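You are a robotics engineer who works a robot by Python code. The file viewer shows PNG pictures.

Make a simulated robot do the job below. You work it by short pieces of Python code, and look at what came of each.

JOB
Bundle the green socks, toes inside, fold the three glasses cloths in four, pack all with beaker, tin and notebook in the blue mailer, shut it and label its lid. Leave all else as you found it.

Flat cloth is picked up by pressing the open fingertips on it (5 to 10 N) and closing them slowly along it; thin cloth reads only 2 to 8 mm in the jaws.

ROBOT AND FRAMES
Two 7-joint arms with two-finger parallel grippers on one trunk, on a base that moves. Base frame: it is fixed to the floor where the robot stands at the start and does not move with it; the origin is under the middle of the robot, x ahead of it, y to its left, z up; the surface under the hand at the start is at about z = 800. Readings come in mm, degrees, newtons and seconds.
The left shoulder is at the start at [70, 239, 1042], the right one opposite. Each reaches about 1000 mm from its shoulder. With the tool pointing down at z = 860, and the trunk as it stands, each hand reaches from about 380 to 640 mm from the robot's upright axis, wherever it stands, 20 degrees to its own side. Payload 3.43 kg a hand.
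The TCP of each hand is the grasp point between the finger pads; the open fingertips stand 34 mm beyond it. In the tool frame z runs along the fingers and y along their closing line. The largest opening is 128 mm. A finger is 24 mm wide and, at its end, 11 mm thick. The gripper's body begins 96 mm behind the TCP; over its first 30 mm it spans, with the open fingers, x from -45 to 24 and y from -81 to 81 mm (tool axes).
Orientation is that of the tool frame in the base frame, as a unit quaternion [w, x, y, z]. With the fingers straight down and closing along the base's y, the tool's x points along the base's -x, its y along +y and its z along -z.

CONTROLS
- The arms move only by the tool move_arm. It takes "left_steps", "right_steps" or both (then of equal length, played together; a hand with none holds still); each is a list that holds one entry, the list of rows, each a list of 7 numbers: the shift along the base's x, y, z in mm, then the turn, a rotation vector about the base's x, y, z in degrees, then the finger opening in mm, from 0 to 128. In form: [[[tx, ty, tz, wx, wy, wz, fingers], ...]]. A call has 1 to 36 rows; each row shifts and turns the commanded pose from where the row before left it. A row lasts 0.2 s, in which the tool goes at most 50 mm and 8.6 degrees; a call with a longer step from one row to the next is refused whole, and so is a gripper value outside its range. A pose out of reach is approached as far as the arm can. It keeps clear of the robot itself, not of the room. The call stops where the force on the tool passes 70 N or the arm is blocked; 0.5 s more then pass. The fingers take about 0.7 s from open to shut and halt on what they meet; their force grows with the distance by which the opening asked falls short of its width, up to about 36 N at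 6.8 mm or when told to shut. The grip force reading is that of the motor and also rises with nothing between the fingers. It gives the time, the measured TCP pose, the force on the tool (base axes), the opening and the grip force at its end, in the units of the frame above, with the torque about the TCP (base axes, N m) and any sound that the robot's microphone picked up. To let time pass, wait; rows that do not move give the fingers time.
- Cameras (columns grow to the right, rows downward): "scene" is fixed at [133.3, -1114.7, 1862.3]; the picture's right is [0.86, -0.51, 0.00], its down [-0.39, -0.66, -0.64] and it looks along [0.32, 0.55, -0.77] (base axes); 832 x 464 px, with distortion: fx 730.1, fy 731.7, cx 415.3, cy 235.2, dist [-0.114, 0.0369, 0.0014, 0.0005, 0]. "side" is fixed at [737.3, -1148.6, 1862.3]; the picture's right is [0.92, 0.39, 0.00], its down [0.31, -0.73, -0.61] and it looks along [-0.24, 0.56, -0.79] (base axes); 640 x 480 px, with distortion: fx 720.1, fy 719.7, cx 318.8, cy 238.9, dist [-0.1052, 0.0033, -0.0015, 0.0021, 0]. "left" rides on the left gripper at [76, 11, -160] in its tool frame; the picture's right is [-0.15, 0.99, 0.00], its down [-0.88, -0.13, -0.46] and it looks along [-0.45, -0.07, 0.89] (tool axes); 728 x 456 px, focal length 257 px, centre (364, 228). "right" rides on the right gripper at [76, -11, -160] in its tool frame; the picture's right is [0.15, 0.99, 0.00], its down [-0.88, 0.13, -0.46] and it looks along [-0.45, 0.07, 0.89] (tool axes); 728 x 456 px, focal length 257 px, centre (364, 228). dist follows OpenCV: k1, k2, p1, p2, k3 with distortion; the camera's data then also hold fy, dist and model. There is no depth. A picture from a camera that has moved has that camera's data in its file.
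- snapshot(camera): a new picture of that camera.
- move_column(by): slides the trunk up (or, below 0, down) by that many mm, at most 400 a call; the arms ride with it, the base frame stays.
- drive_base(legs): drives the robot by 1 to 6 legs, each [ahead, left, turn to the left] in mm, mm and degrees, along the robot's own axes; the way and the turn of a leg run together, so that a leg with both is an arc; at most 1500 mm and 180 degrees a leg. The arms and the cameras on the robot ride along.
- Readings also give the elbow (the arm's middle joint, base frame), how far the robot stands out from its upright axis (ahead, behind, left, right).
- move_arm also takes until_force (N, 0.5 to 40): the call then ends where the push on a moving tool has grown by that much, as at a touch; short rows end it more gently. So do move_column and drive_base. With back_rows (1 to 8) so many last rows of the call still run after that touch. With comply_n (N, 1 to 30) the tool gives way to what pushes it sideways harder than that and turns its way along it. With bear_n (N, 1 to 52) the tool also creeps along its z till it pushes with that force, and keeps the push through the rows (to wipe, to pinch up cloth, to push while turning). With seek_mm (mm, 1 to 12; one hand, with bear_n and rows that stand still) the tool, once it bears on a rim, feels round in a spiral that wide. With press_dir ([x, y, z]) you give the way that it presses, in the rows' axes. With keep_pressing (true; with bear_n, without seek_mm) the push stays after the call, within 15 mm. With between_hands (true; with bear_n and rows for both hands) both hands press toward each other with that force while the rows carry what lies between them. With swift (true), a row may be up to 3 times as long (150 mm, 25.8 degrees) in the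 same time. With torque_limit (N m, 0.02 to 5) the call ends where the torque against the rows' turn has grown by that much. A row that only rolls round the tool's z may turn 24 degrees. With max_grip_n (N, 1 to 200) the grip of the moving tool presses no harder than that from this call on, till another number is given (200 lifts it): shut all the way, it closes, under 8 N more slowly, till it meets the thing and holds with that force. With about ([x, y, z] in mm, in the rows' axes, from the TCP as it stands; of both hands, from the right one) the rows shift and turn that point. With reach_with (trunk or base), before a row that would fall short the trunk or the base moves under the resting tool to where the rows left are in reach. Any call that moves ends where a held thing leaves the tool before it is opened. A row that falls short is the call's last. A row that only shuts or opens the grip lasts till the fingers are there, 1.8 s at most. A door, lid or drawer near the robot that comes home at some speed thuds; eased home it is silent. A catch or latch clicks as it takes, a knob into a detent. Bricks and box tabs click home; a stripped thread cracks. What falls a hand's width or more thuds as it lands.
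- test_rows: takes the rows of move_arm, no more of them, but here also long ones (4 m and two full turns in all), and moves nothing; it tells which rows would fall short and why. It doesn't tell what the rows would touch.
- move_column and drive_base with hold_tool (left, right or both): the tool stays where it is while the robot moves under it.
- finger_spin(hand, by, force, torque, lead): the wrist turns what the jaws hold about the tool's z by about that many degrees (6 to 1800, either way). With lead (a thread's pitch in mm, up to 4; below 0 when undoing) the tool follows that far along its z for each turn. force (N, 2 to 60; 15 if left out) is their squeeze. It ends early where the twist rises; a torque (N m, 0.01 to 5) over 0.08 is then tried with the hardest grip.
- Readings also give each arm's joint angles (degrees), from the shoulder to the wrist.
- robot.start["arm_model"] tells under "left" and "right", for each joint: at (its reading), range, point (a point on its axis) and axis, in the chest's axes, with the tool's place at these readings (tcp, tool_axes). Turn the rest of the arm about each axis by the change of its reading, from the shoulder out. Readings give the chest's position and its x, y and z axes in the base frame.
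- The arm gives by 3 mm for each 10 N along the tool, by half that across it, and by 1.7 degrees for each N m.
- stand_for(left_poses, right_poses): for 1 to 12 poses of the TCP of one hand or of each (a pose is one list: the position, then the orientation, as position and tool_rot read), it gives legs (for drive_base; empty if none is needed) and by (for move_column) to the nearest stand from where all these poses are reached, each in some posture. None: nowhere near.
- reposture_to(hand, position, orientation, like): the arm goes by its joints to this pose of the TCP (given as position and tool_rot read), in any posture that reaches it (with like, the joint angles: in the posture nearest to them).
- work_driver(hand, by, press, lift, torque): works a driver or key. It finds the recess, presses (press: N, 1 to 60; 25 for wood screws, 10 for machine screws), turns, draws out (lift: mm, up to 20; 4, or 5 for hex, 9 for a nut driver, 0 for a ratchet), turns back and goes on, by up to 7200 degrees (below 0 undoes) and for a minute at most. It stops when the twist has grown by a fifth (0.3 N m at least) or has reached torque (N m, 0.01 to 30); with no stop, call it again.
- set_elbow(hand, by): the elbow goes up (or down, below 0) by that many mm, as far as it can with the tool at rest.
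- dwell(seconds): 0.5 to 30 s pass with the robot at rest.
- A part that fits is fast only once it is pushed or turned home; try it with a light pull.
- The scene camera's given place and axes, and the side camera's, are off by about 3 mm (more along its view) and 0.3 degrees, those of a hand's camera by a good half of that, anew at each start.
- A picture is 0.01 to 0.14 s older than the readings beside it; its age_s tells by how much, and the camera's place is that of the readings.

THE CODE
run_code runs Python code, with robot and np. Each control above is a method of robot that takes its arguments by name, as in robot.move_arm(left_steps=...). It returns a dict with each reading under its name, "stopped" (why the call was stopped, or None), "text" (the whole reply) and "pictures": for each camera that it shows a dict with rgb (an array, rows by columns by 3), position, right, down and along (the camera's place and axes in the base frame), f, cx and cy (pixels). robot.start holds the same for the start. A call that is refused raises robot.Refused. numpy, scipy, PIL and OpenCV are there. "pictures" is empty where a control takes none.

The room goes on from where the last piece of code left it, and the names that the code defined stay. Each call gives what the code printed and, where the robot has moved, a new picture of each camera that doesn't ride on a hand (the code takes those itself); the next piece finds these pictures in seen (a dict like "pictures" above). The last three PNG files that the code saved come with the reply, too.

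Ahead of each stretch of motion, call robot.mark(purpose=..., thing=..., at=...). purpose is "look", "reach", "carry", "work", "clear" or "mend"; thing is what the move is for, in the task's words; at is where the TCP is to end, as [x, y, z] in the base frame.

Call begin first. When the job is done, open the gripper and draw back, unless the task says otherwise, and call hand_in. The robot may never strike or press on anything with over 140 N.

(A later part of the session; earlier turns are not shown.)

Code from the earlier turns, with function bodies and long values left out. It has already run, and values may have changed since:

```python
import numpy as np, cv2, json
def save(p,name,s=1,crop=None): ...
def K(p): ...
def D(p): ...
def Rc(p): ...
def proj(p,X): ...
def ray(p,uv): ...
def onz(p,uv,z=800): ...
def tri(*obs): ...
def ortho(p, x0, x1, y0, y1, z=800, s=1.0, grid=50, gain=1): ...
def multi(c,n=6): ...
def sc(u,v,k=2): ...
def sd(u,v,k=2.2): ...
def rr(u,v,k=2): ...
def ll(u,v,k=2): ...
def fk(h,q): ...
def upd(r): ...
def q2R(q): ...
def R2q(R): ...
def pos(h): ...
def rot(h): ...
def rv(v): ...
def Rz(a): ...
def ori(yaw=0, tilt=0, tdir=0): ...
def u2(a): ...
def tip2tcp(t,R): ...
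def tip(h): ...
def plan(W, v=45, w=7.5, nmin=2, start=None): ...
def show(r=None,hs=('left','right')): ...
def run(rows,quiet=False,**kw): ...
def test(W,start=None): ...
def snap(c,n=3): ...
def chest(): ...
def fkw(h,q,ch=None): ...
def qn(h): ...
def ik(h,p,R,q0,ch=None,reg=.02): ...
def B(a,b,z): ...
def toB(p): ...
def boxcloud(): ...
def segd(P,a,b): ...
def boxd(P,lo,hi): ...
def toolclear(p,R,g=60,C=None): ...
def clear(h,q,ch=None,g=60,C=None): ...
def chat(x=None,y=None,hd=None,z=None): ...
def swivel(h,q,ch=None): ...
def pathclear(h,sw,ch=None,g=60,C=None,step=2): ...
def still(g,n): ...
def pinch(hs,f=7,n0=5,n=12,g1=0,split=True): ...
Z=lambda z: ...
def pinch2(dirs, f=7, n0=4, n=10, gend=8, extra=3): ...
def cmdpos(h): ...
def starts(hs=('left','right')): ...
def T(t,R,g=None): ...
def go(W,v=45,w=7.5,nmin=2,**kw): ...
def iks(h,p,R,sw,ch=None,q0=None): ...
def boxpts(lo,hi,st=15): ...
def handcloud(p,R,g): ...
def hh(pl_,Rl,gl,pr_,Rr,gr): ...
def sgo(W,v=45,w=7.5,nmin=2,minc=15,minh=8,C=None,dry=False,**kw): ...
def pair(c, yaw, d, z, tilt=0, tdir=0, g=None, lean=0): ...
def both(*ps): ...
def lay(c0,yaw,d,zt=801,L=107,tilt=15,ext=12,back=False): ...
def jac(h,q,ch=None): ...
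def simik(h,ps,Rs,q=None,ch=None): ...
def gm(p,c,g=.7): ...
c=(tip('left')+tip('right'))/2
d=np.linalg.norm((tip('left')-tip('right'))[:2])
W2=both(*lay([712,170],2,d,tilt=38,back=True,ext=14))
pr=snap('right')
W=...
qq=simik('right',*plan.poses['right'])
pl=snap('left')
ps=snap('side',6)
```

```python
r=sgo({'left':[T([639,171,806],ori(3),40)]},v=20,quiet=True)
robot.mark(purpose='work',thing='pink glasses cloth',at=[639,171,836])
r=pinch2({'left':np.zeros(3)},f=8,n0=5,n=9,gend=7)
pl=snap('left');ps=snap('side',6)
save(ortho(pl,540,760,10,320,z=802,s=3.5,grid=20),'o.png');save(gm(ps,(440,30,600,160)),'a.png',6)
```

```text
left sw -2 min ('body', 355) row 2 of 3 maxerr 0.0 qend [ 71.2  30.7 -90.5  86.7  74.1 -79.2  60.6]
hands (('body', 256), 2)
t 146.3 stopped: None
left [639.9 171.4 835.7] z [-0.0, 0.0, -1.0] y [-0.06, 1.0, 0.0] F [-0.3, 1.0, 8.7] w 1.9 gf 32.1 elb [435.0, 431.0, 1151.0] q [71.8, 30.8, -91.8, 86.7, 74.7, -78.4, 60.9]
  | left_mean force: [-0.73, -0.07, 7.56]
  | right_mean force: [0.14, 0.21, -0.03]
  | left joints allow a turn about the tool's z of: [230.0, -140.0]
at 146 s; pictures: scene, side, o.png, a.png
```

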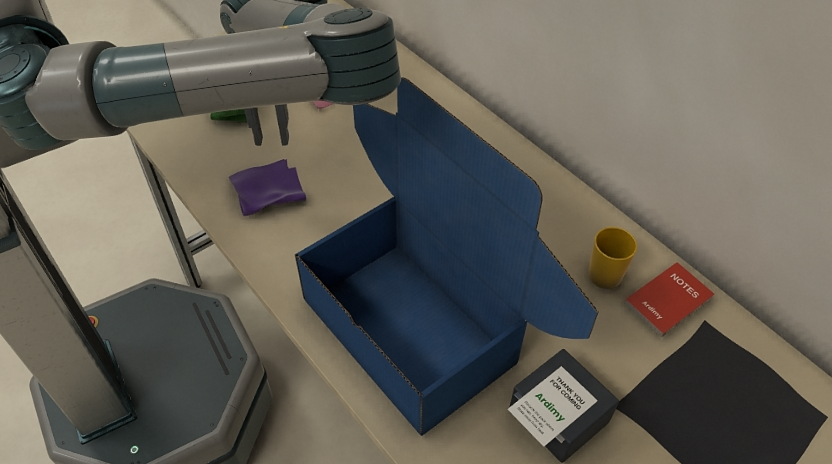

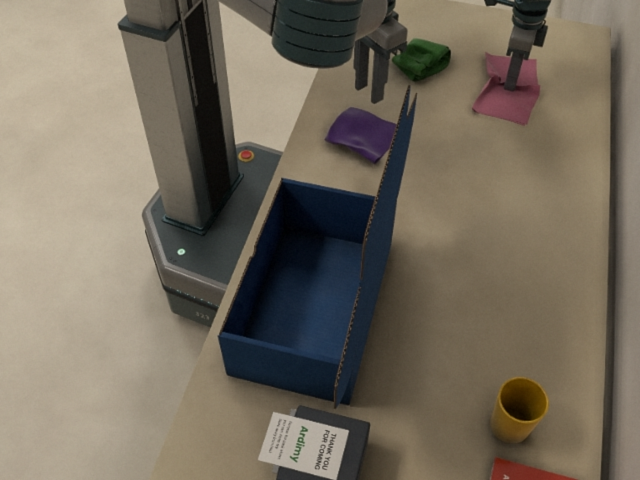

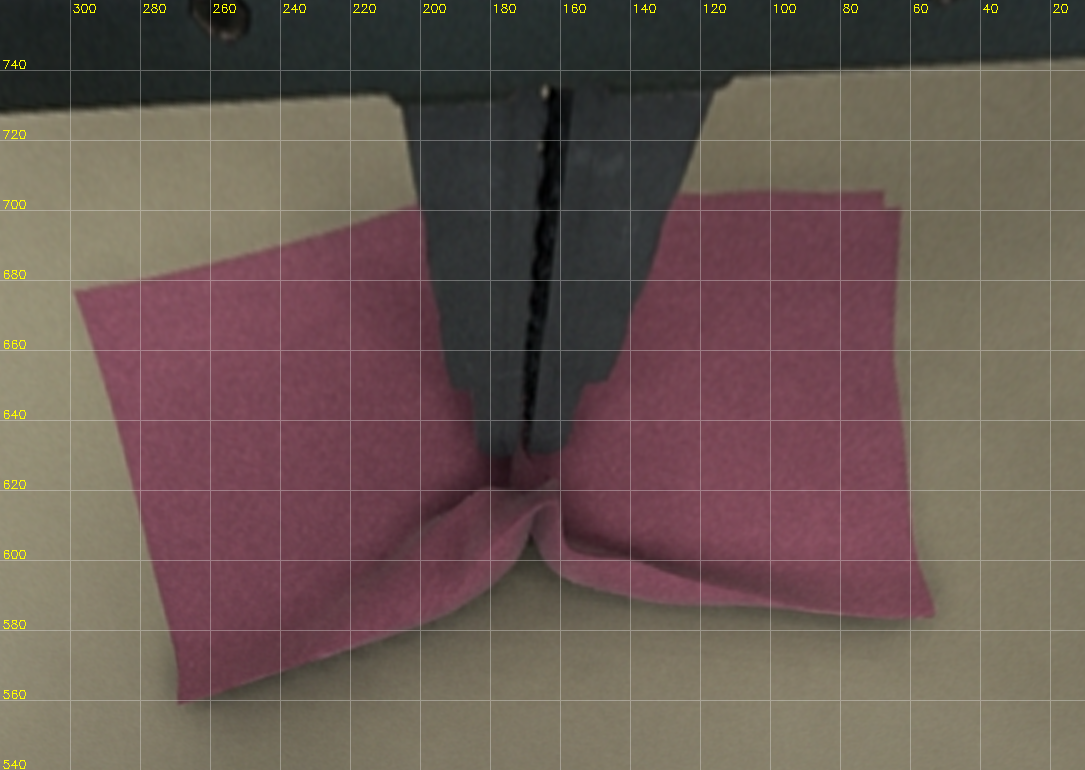

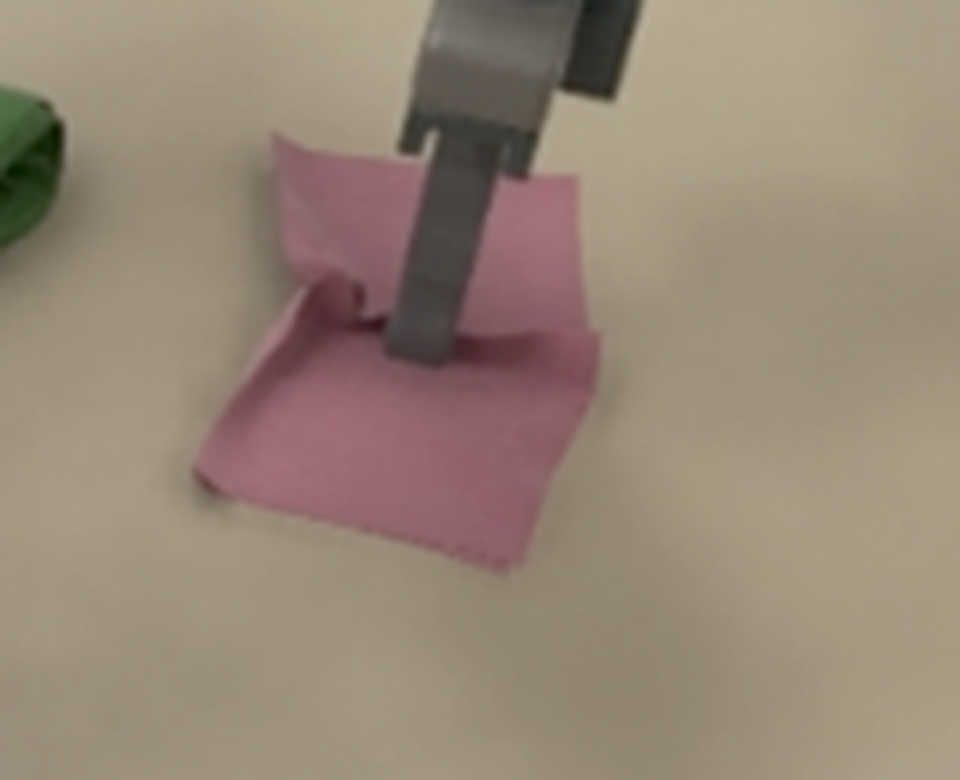

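```python
robot.mark(purpose='work',thing='pink glasses cloth',at=[640,160,952])
r=sgo({'left':[T([640,171,860],ori(3)),T([640,174,915],ori(3)),T([640,180,926],ori(3,18,93))]},v=25)
pl=snap('left');ps=snap('side',6);pc=snap('scene',6)
save(pl,'l.png',2);save(np.hstack([gm(ps,(440,0,590,150)),gm(pc,(250,0,400,150))]),'a.png',5.5)
```

```text
left sw -1 min ('body', 308) row 9 of 9 maxerr 0.0 qend [  82.1   24.   -91.5   88.2   76.  -101.8   67.2]
hands (('wrist', 202), 9)
t 148.8 stopped: None
left [639.9 170.  957.9] z [-0.01, 0.31, -0.95] y [-0.05, 0.95, 0.31] F [-0.2, 0.0, -0.2] w 1.9 gf 32.5 elb [471.0, 389.0, 1230.0] q [84.3, 24.7, -94.8, 90.0, 77.8, -99.3, 68.8]
  | left joints allow a turn about the tool's z of: [240.0, -110.0]
at 149 s; pictures: scene, side, l.png, a.png
```

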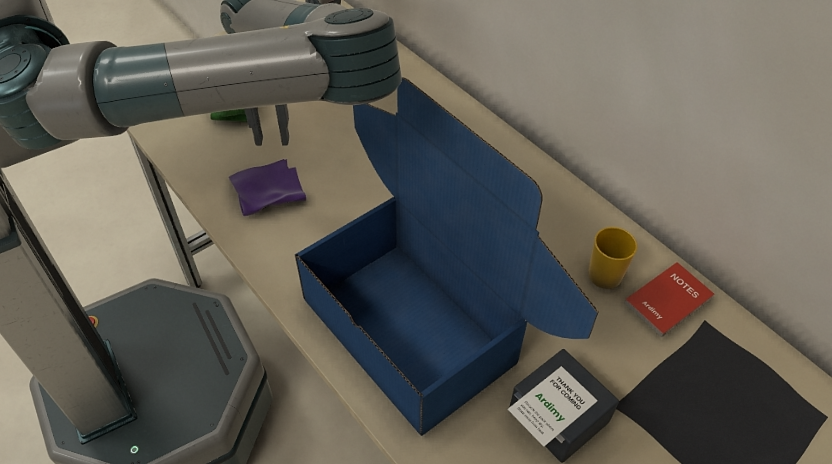

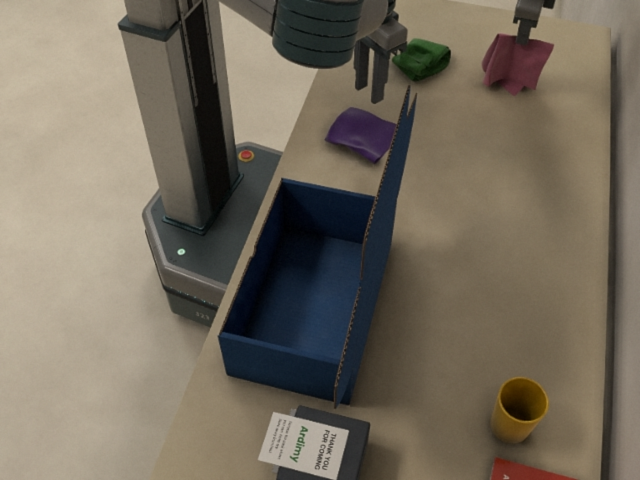

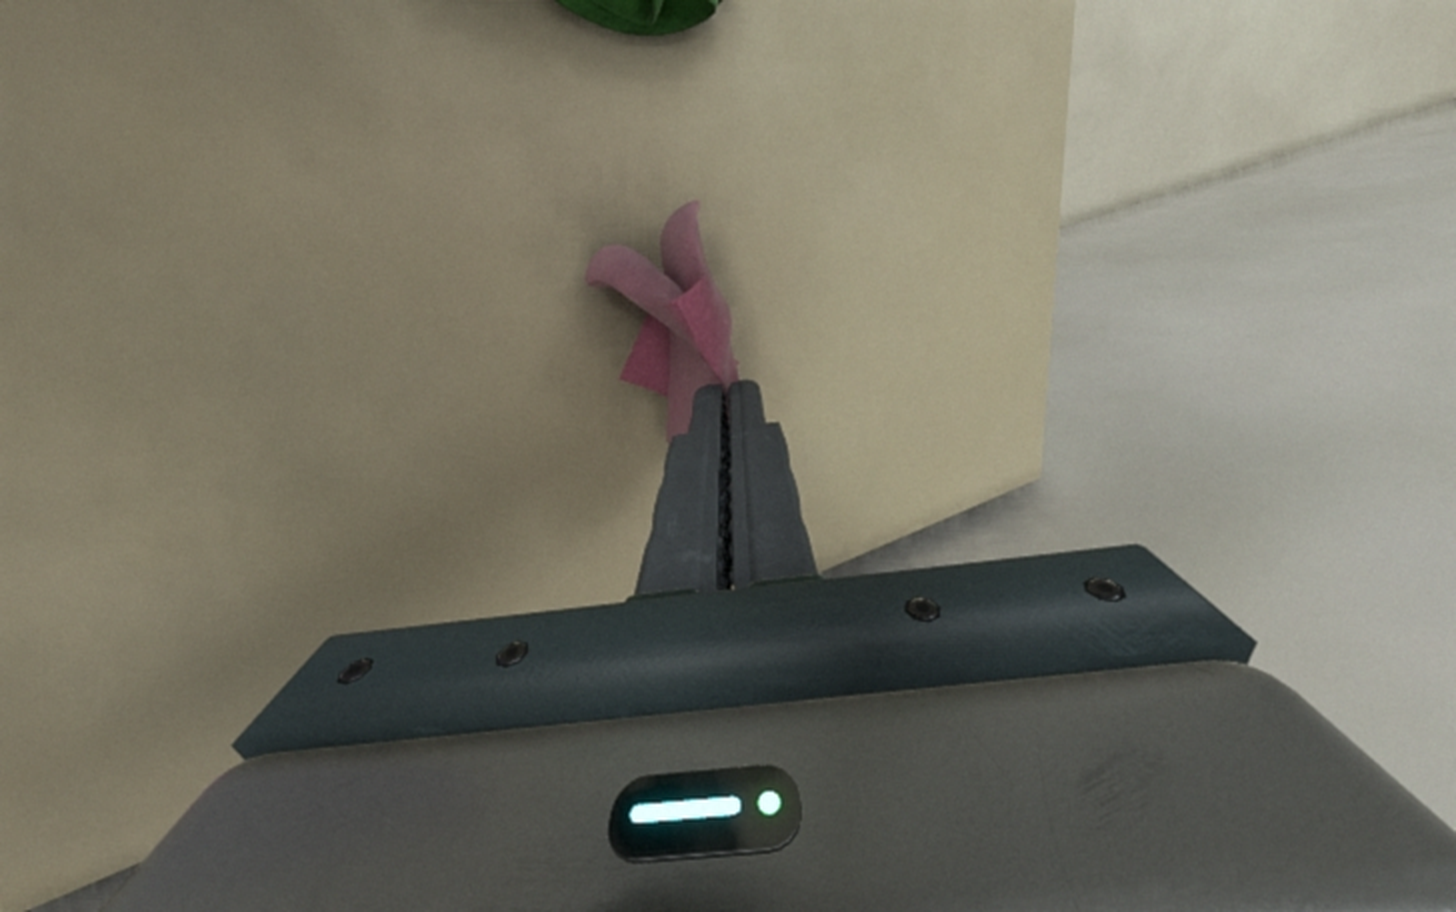

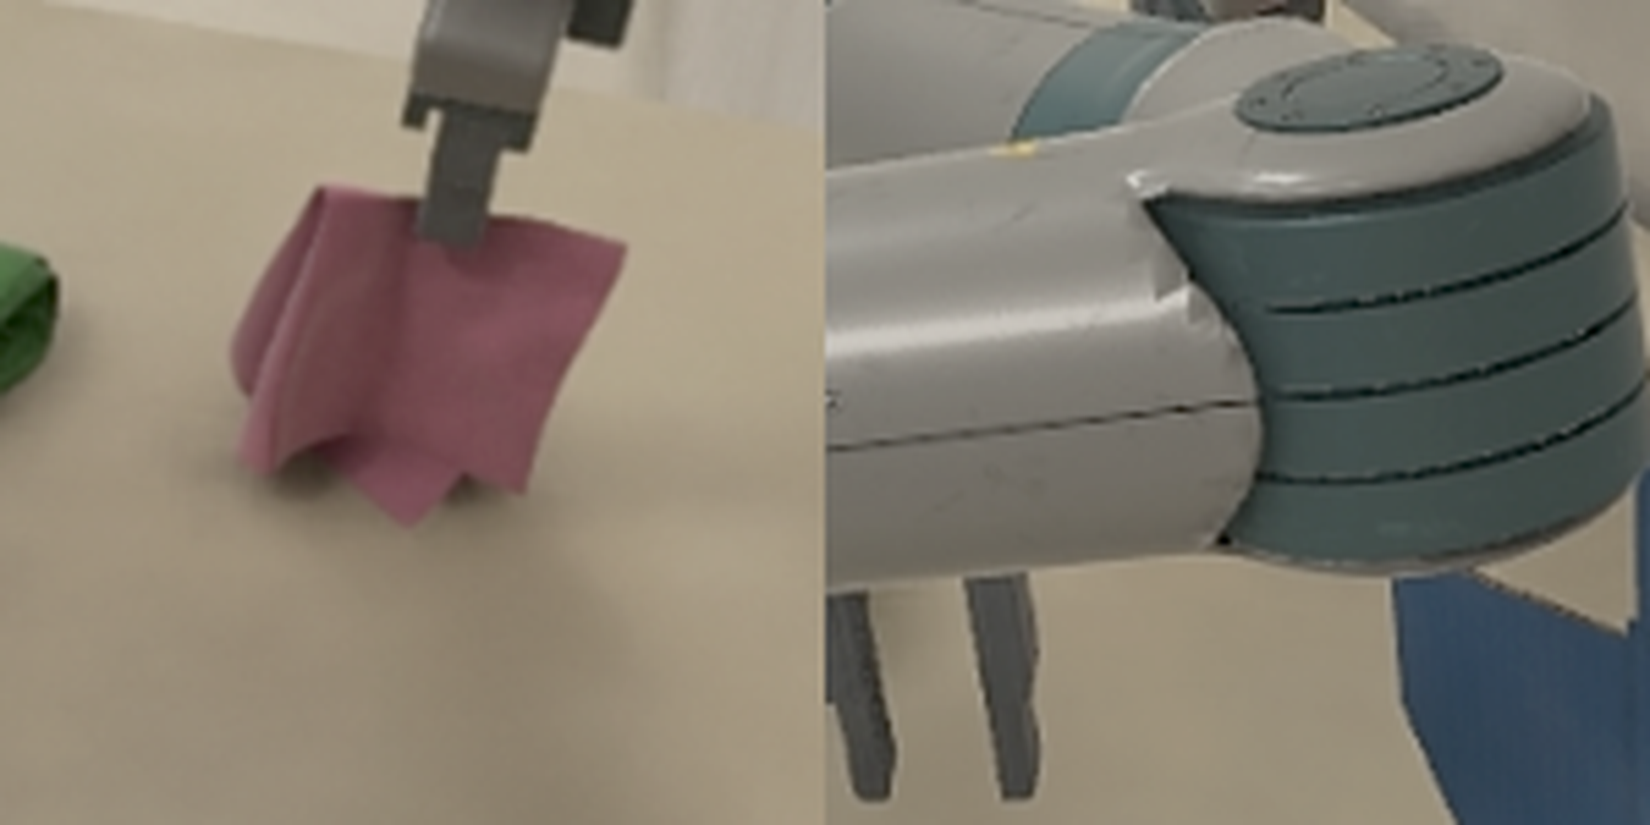

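```python
pr=snap('right',6)
f=lambda u,v:(ps,(440+u/5.5-.5,v/5.5-.5))
print(tri((pl,(588/2,281/2)),f(265,473)),tri((pl,(697/2,203/2)),f(248,398)),tri((pl,(700/2,281/2)),f(322,187)),tri((pl,(621/2,378/2)),f(410,527)))
save(pr,'r.png',2);save(gm(pl,(260,80,420,240),.6),'l.png',6)
```

```text
(array([596.8, 140.5, 817.6]), [0.7, 0.3]) (array([570.3, 211.1, 795.5]), [3.9, 1.8]) (array([589.7, 172.1, 934.1]), [0.3, 0.1]) (array([656.9, 148.8, 803.5]), [0.2, 0.1])
at 149 s; pictures: r.png, l.png
```

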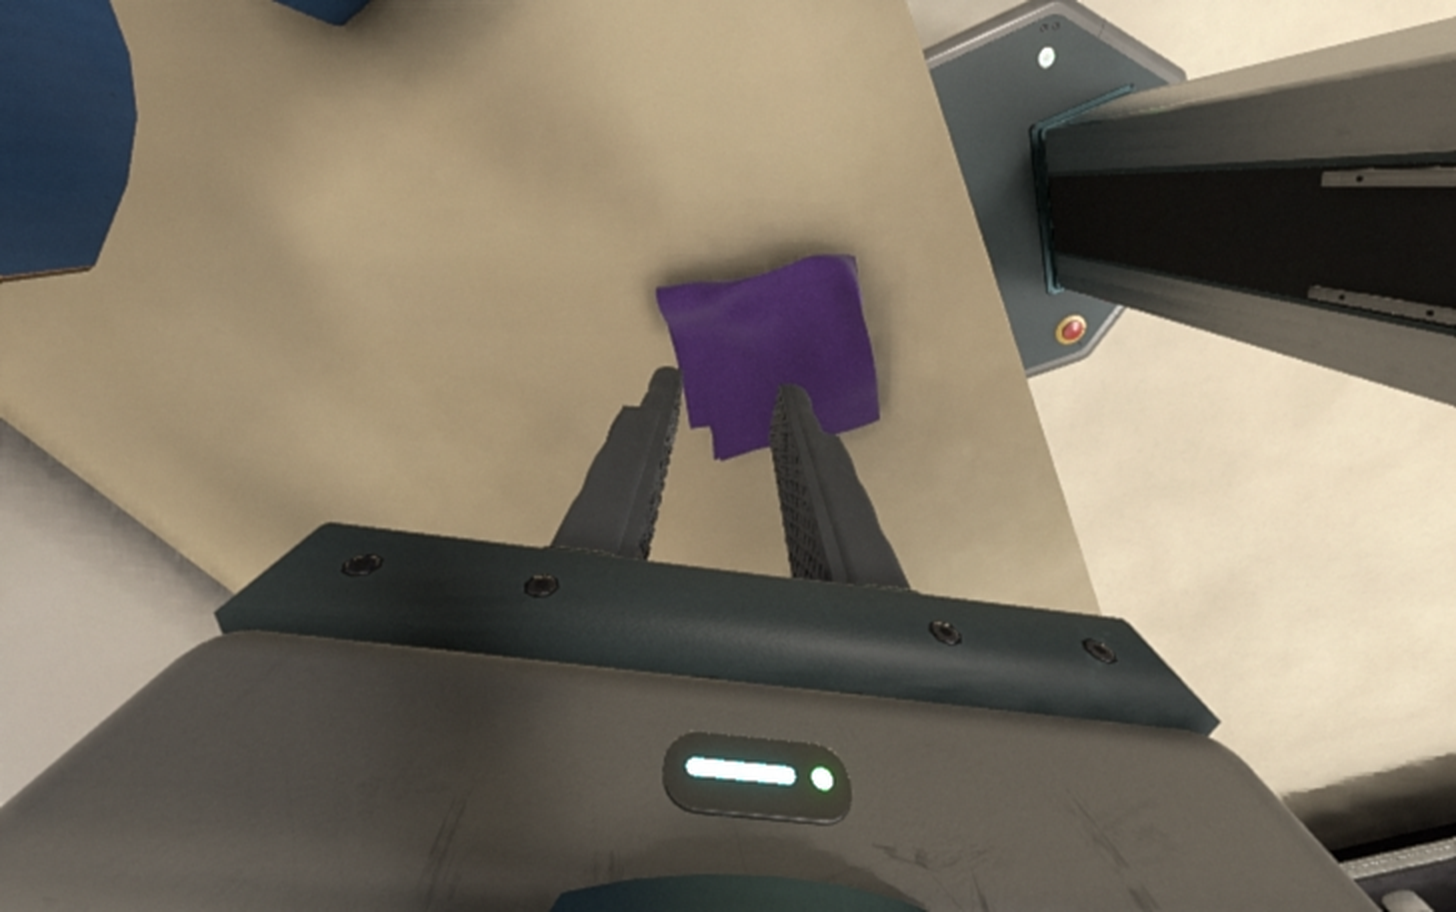

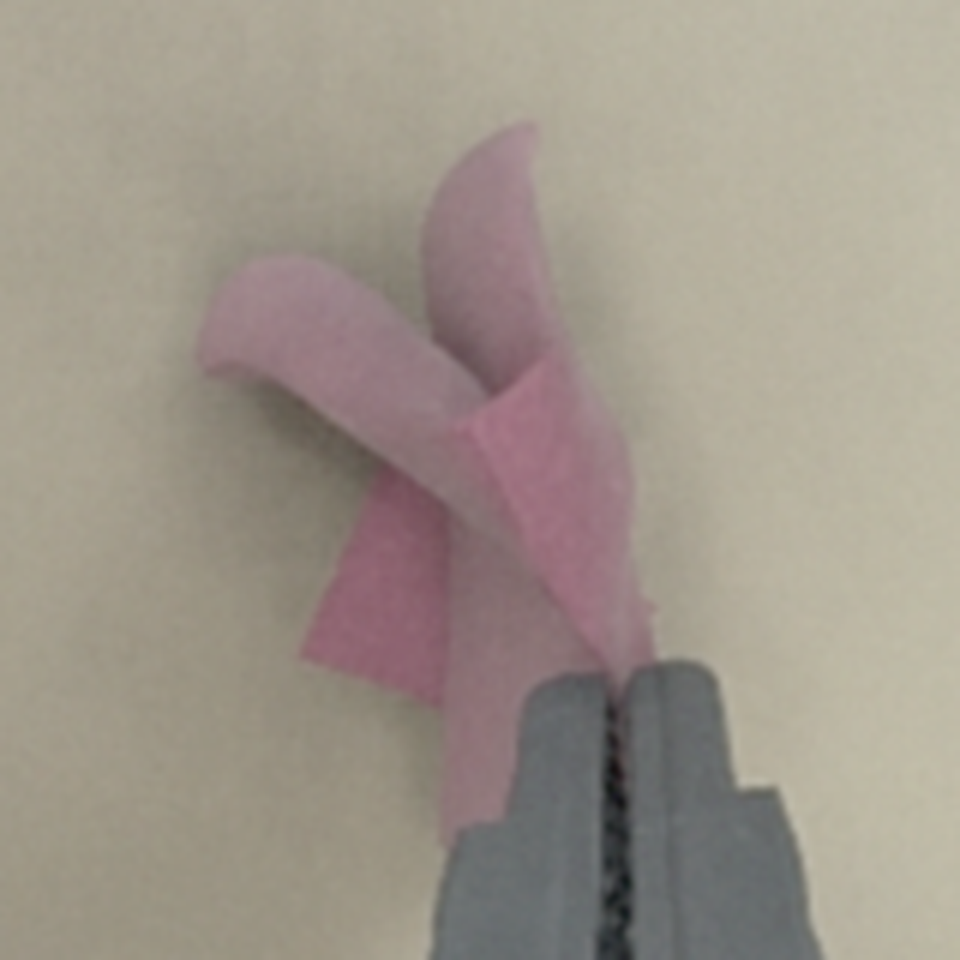

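```python
robot.mark(purpose='mend',thing='pink glasses cloth',at=[640,60,840])
r=sgo({'left':[T([640,185,935],ori(3,30,93)),T([641,165,915],ori(3,36,93)),T([643,128,880],ori(3,36,93)),T([645,92,846],ori(3,36,93)),T([647,62,816],ori(3,36,93))]},v=22,quiet=True)
R1=rot('left');t0=tip('left')
r=go({'left':[T(t0+7*R1[:,1]+[0,0,-2],R1,16)]},v=4,nmin=3,quiet=True)
r=sgo({'left':[T(t0+[0,-16,14],R1,18),T([640,70,875],ori(-5,20,93),26),T([625,170,915],ori(-30,3,93),32),T([610,250,915],ori(-60),32)]},v=42,w=8)
pl=snap('left');ps=snap('side',6)
save(ortho(pl,520,760,10,280,z=805,s=3.5,grid=20),'o.png');save(gm(ps,(440,30,600,160)),'a.png',6)
```

```text
left sw 2 min ('cam', 151) row 11 of 11 maxerr 0.0 qend [  73.1   -5.4 -101.7   53.1   66.8 -104.9   65. ]
hands (('body', 102), 8)
left sw 18 min ('cam', 156) row 0 of 12 maxerr 0.0 qend [  96.8   41.3 -113.8  100.3   91.6  -70.1   -2.3]
hands (('body', 78), 2)
t 157.3 stopped: None
left [609.3 249.6 949.5] z [0.0, -0.0, -1.0] y [0.86, 0.5, 0.0] F [0.5, 0.0, 0.3] w 31.7 gf 0.1 elb [403.0, 511.0, 1262.0] q [89.5, 43.5, -102.4, 101.3, 86.7, -77.3, -1.6]
  | left joints allow a turn about the tool's z of: [170.0, -170.0]
at 157 s; pictures: scene, side, o.png, a.png
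```

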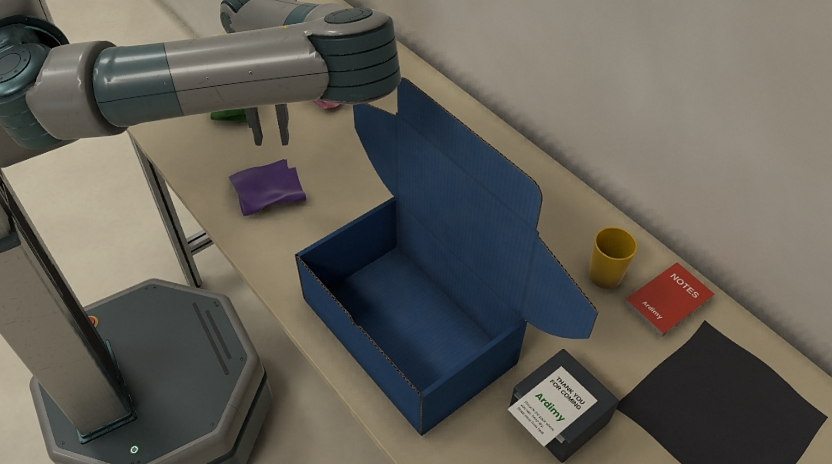

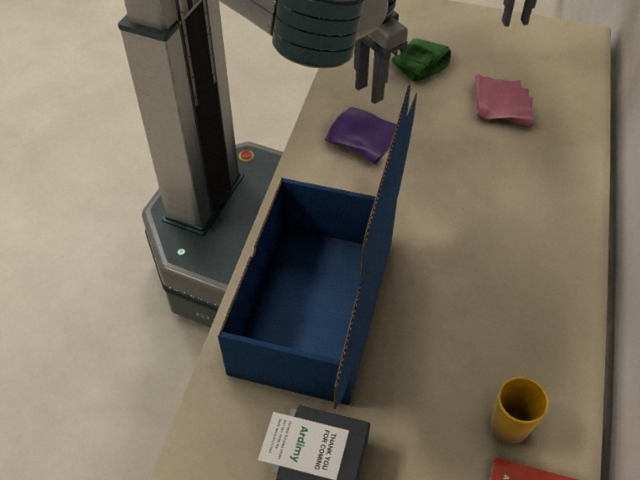

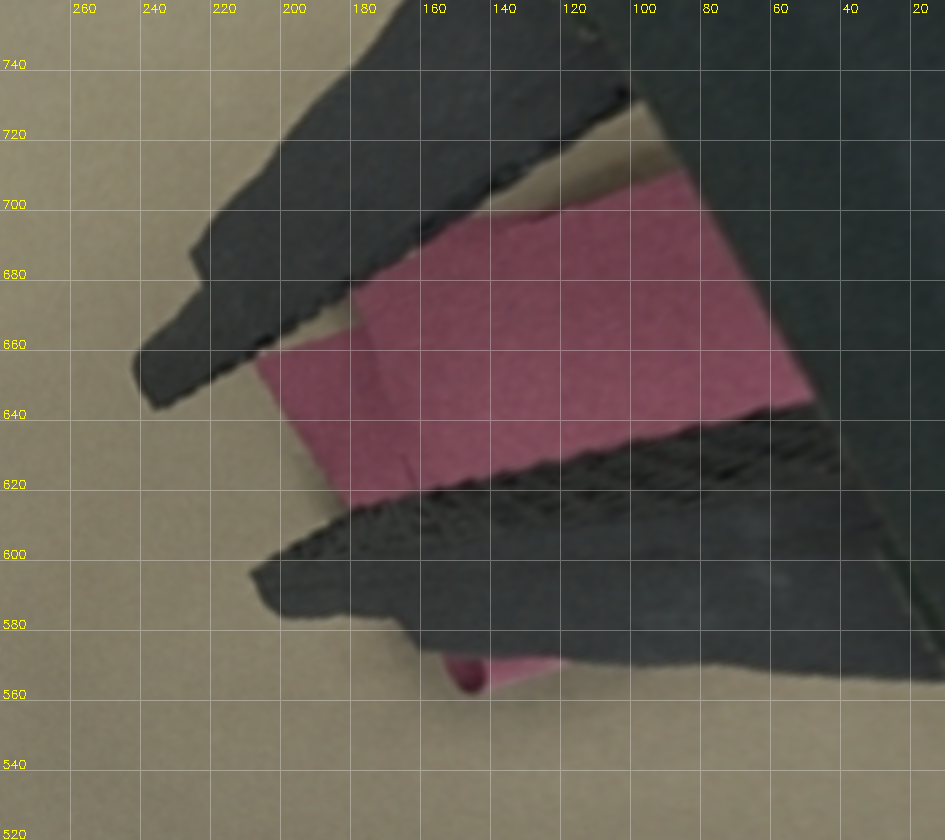

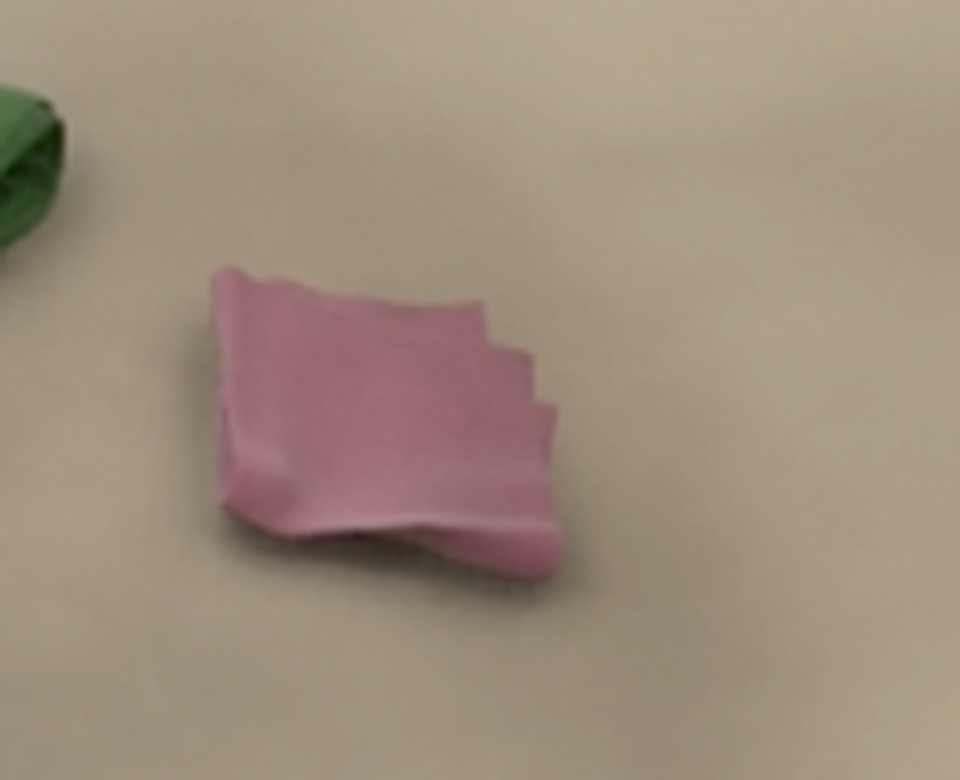

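```python
save(ortho(ps,520,760,10,280,z=808,s=3.5,grid=20),'o1.png')
robot.mark(purpose='mend',thing='pink glasses cloth',at=[590,60,880])
r=sgo({'left':[T([598,130,890],ori(-45),36),T([590,58,845],ori(-36),36)]},v=40)
pl=snap('left',6)
save(ortho(pl,520,760,10,280,z=808,s=3.5,grid=20,gain=1.4),'o.png');save(pl,'l.png',2)
```

```text
left sw 9 min ('body', 226) row 7 of 7 maxerr 0.0 qend [  83.3   20.4 -104.9   94.3   82.   -73.6   39.9]
hands (('body', 133), 7)
t 159.9 stopped: None
left [590.1  58.7 878.7] z [0.0, 0.0, -1.0] y [0.59, 0.8, 0.0] F [-0.7, 0.0, -0.3] w 34.6 gf 0.1 elb [476.0, 365.0, 1210.0] q [82.5, 21.3, -103.3, 95.5, 80.8, -74.8, 39.8]
  | left joints allow a turn about the tool's z of: [210.0, -130.0]
at 160 s; pictures: scene, side, o1.png, o.png, l.png
```

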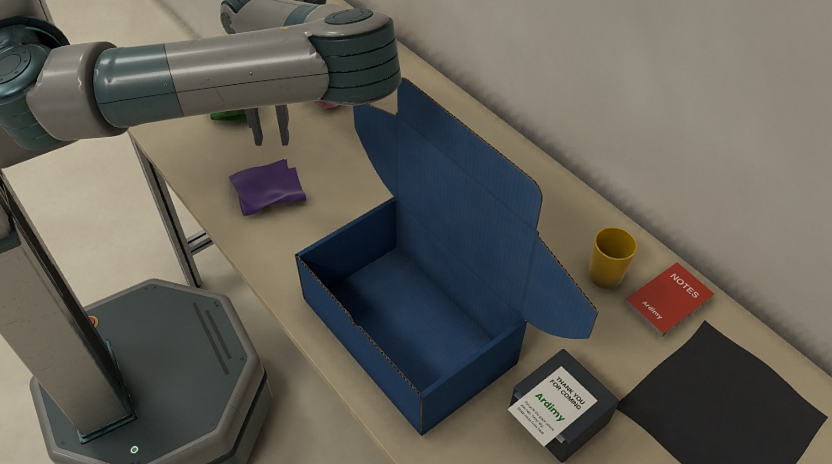

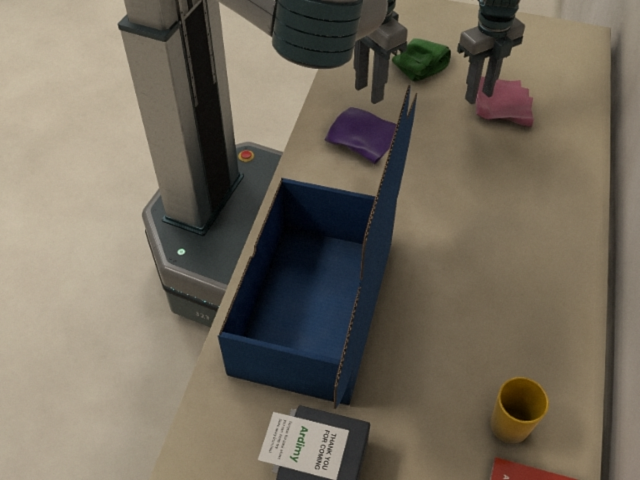

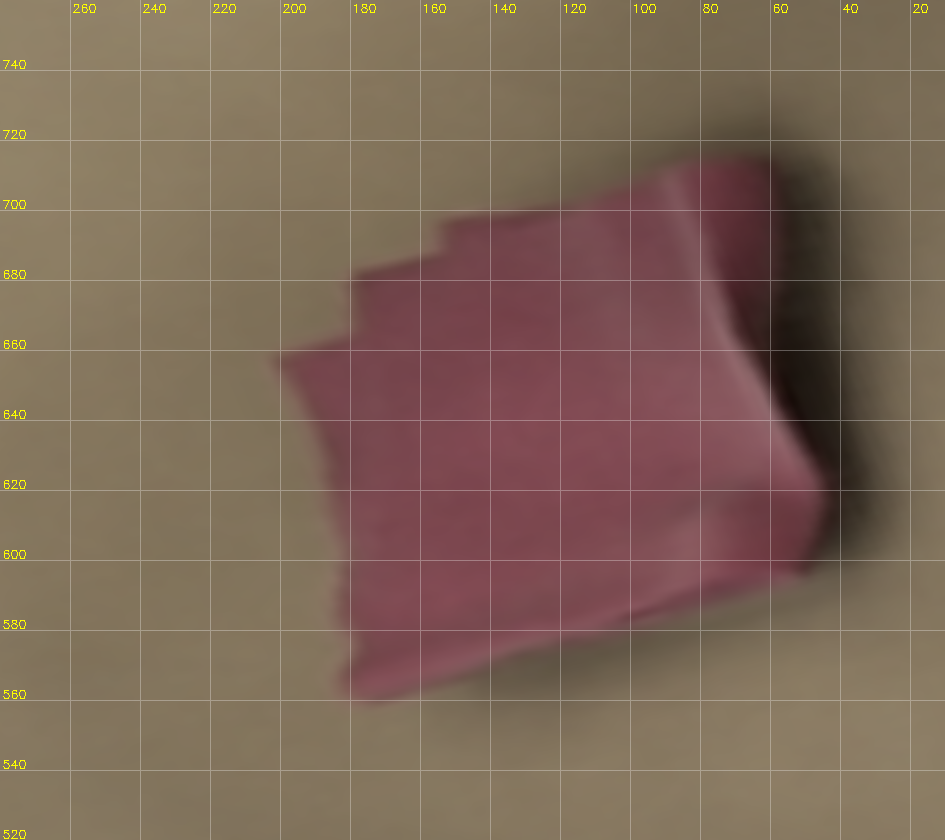

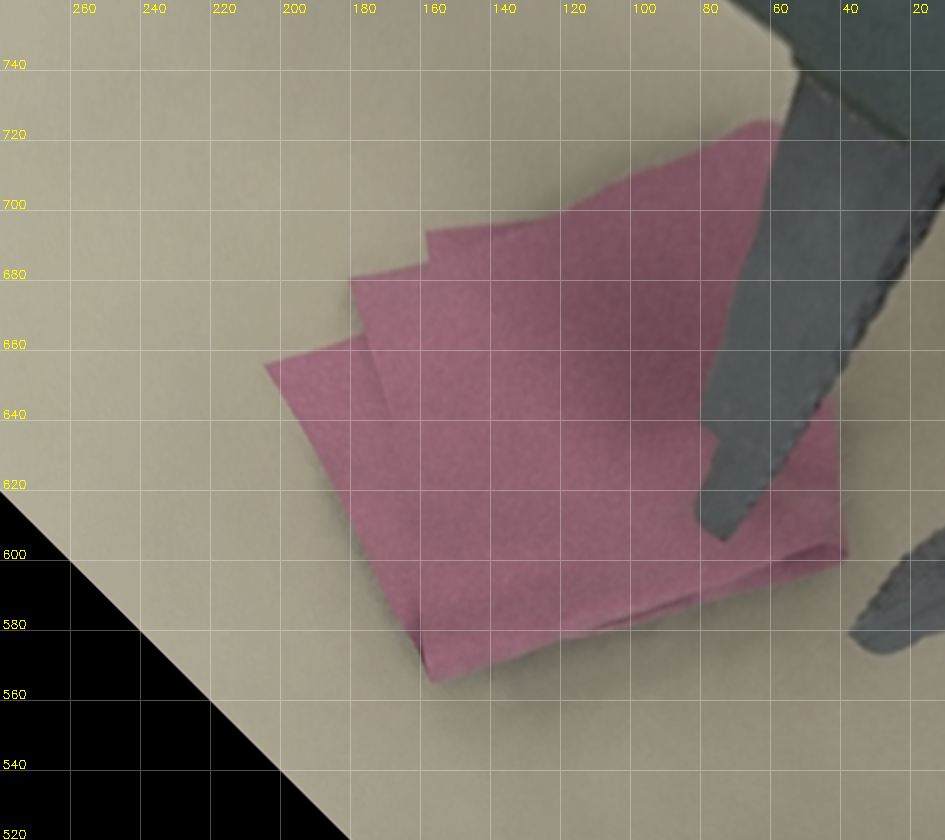

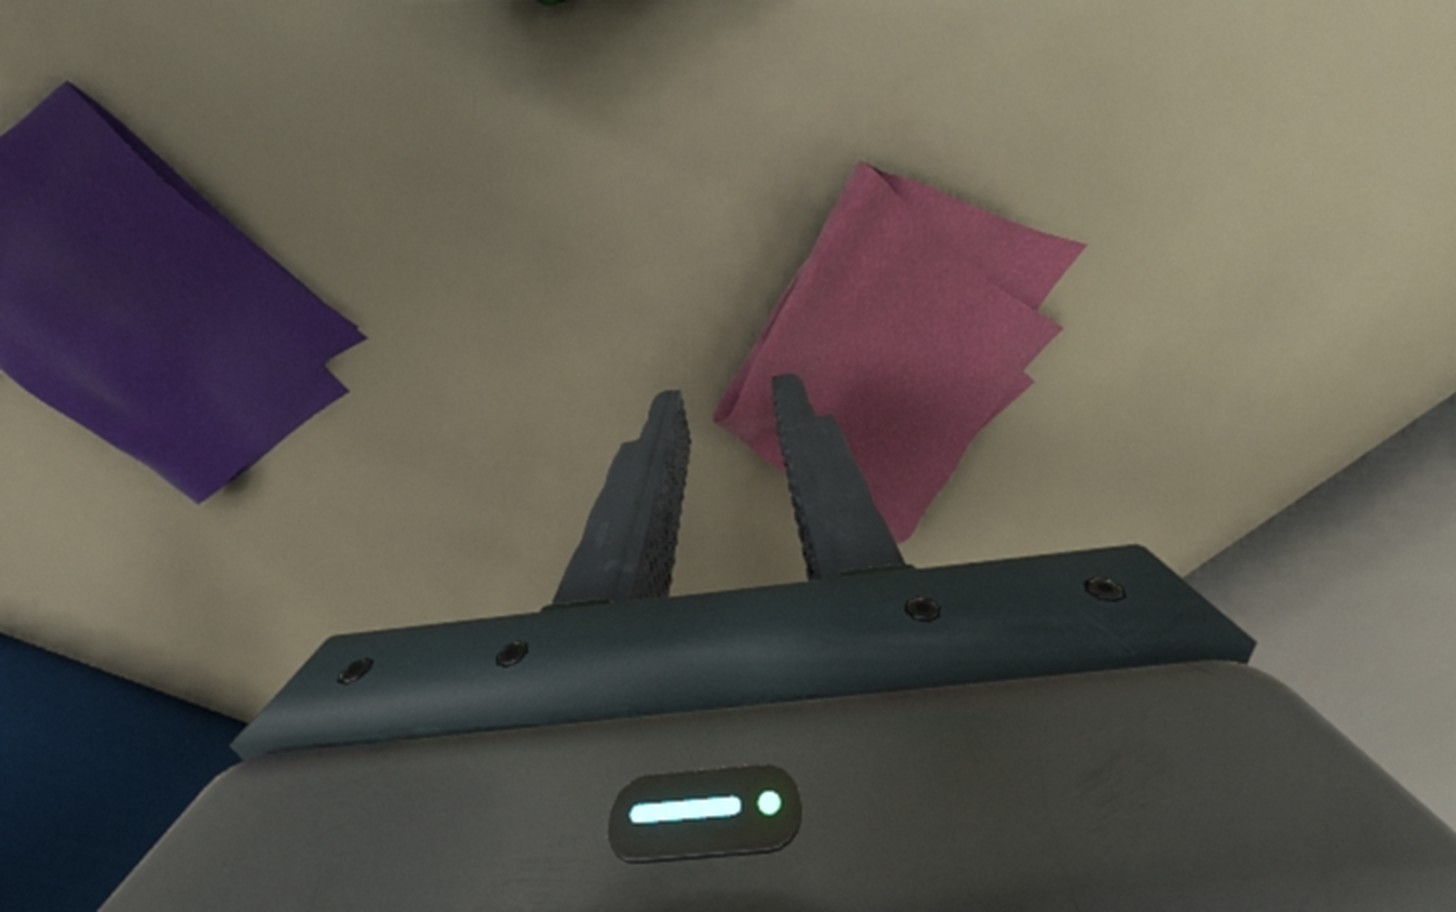

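```python
dg=u2(60);c=np.array([597,44,0])+9*dg
r=sgo({'left':[T(c+Z(832),ori(-30),40),T(c+Z(806),ori(-30),40)]},v=18,quiet=True)
r=pinch2({'left':dg},f=7,n0=4,n=9,gend=7)
pl=snap('left');save(pl,'l0.png',2)
t0=tip('left');t0[2]=0
r=sgo({'left':[T(t0+8*dg+Z(850),ori(-30)),T(t0+45*dg+Z(925),ori(-30,8,60)),T(t0+95*dg+Z(985),ori(-30,15,60))]},v=28)
pl=snap('left');ps=snap('side',6);pr=snap('right')
save(pl,'l.png',2);save(gm(ps,(440,0,600,140)),'a.png',6)
```

```text
left sw 8 min ('body', 226) row 0 of 4 maxerr 0.0 qend [  79.1   18.6 -104.3   88.9   79.4  -72.3   43.2]
hands (('body', 133), 0)
t 164.5 stopped: None
left [610.1  65.4 836.4] z [-0.0, -0.0, -1.0] y [0.49, 0.87, -0.0] F [-1.7, -1.2, 7.2] w 2.3 gf 36.0 elb [472.0, 359.0, 1181.0] q [78.3, 20.4, -103.1, 88.6, 78.9, -72.5, 41.6]
  | left_mean force: [-1.58, -1.24, 6.18]
  | right_mean force: [0.29, 0.0, 0.07]
  | left joints allow a turn about the tool's z of: [210.0, -130.0]
left sw 7 min ('body', 242) row 0 of 9 maxerr 0.0 qend [ 92.6  24.4 -97.9  94.1  80.3 -92.7  39.8]
hands (('body', 160), 4)
t 166.8 stopped: None
left [ 653.1  140.5 1016.3] z [0.12, 0.23, -0.97] y [0.49, 0.83, 0.26] F [-0.7, 0.3, 0.1] w 2.3 gf 36.1 elb [472.0, 386.0, 1306.0] q [96.0, 24.3, -102.6, 94.8, 83.3, -89.3, 40.4]
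  | left joints allow a turn about the tool's z of: [210.0, -130.0]
at 168 s; pictures: scene, side, l0.png, l.png, a.png
```

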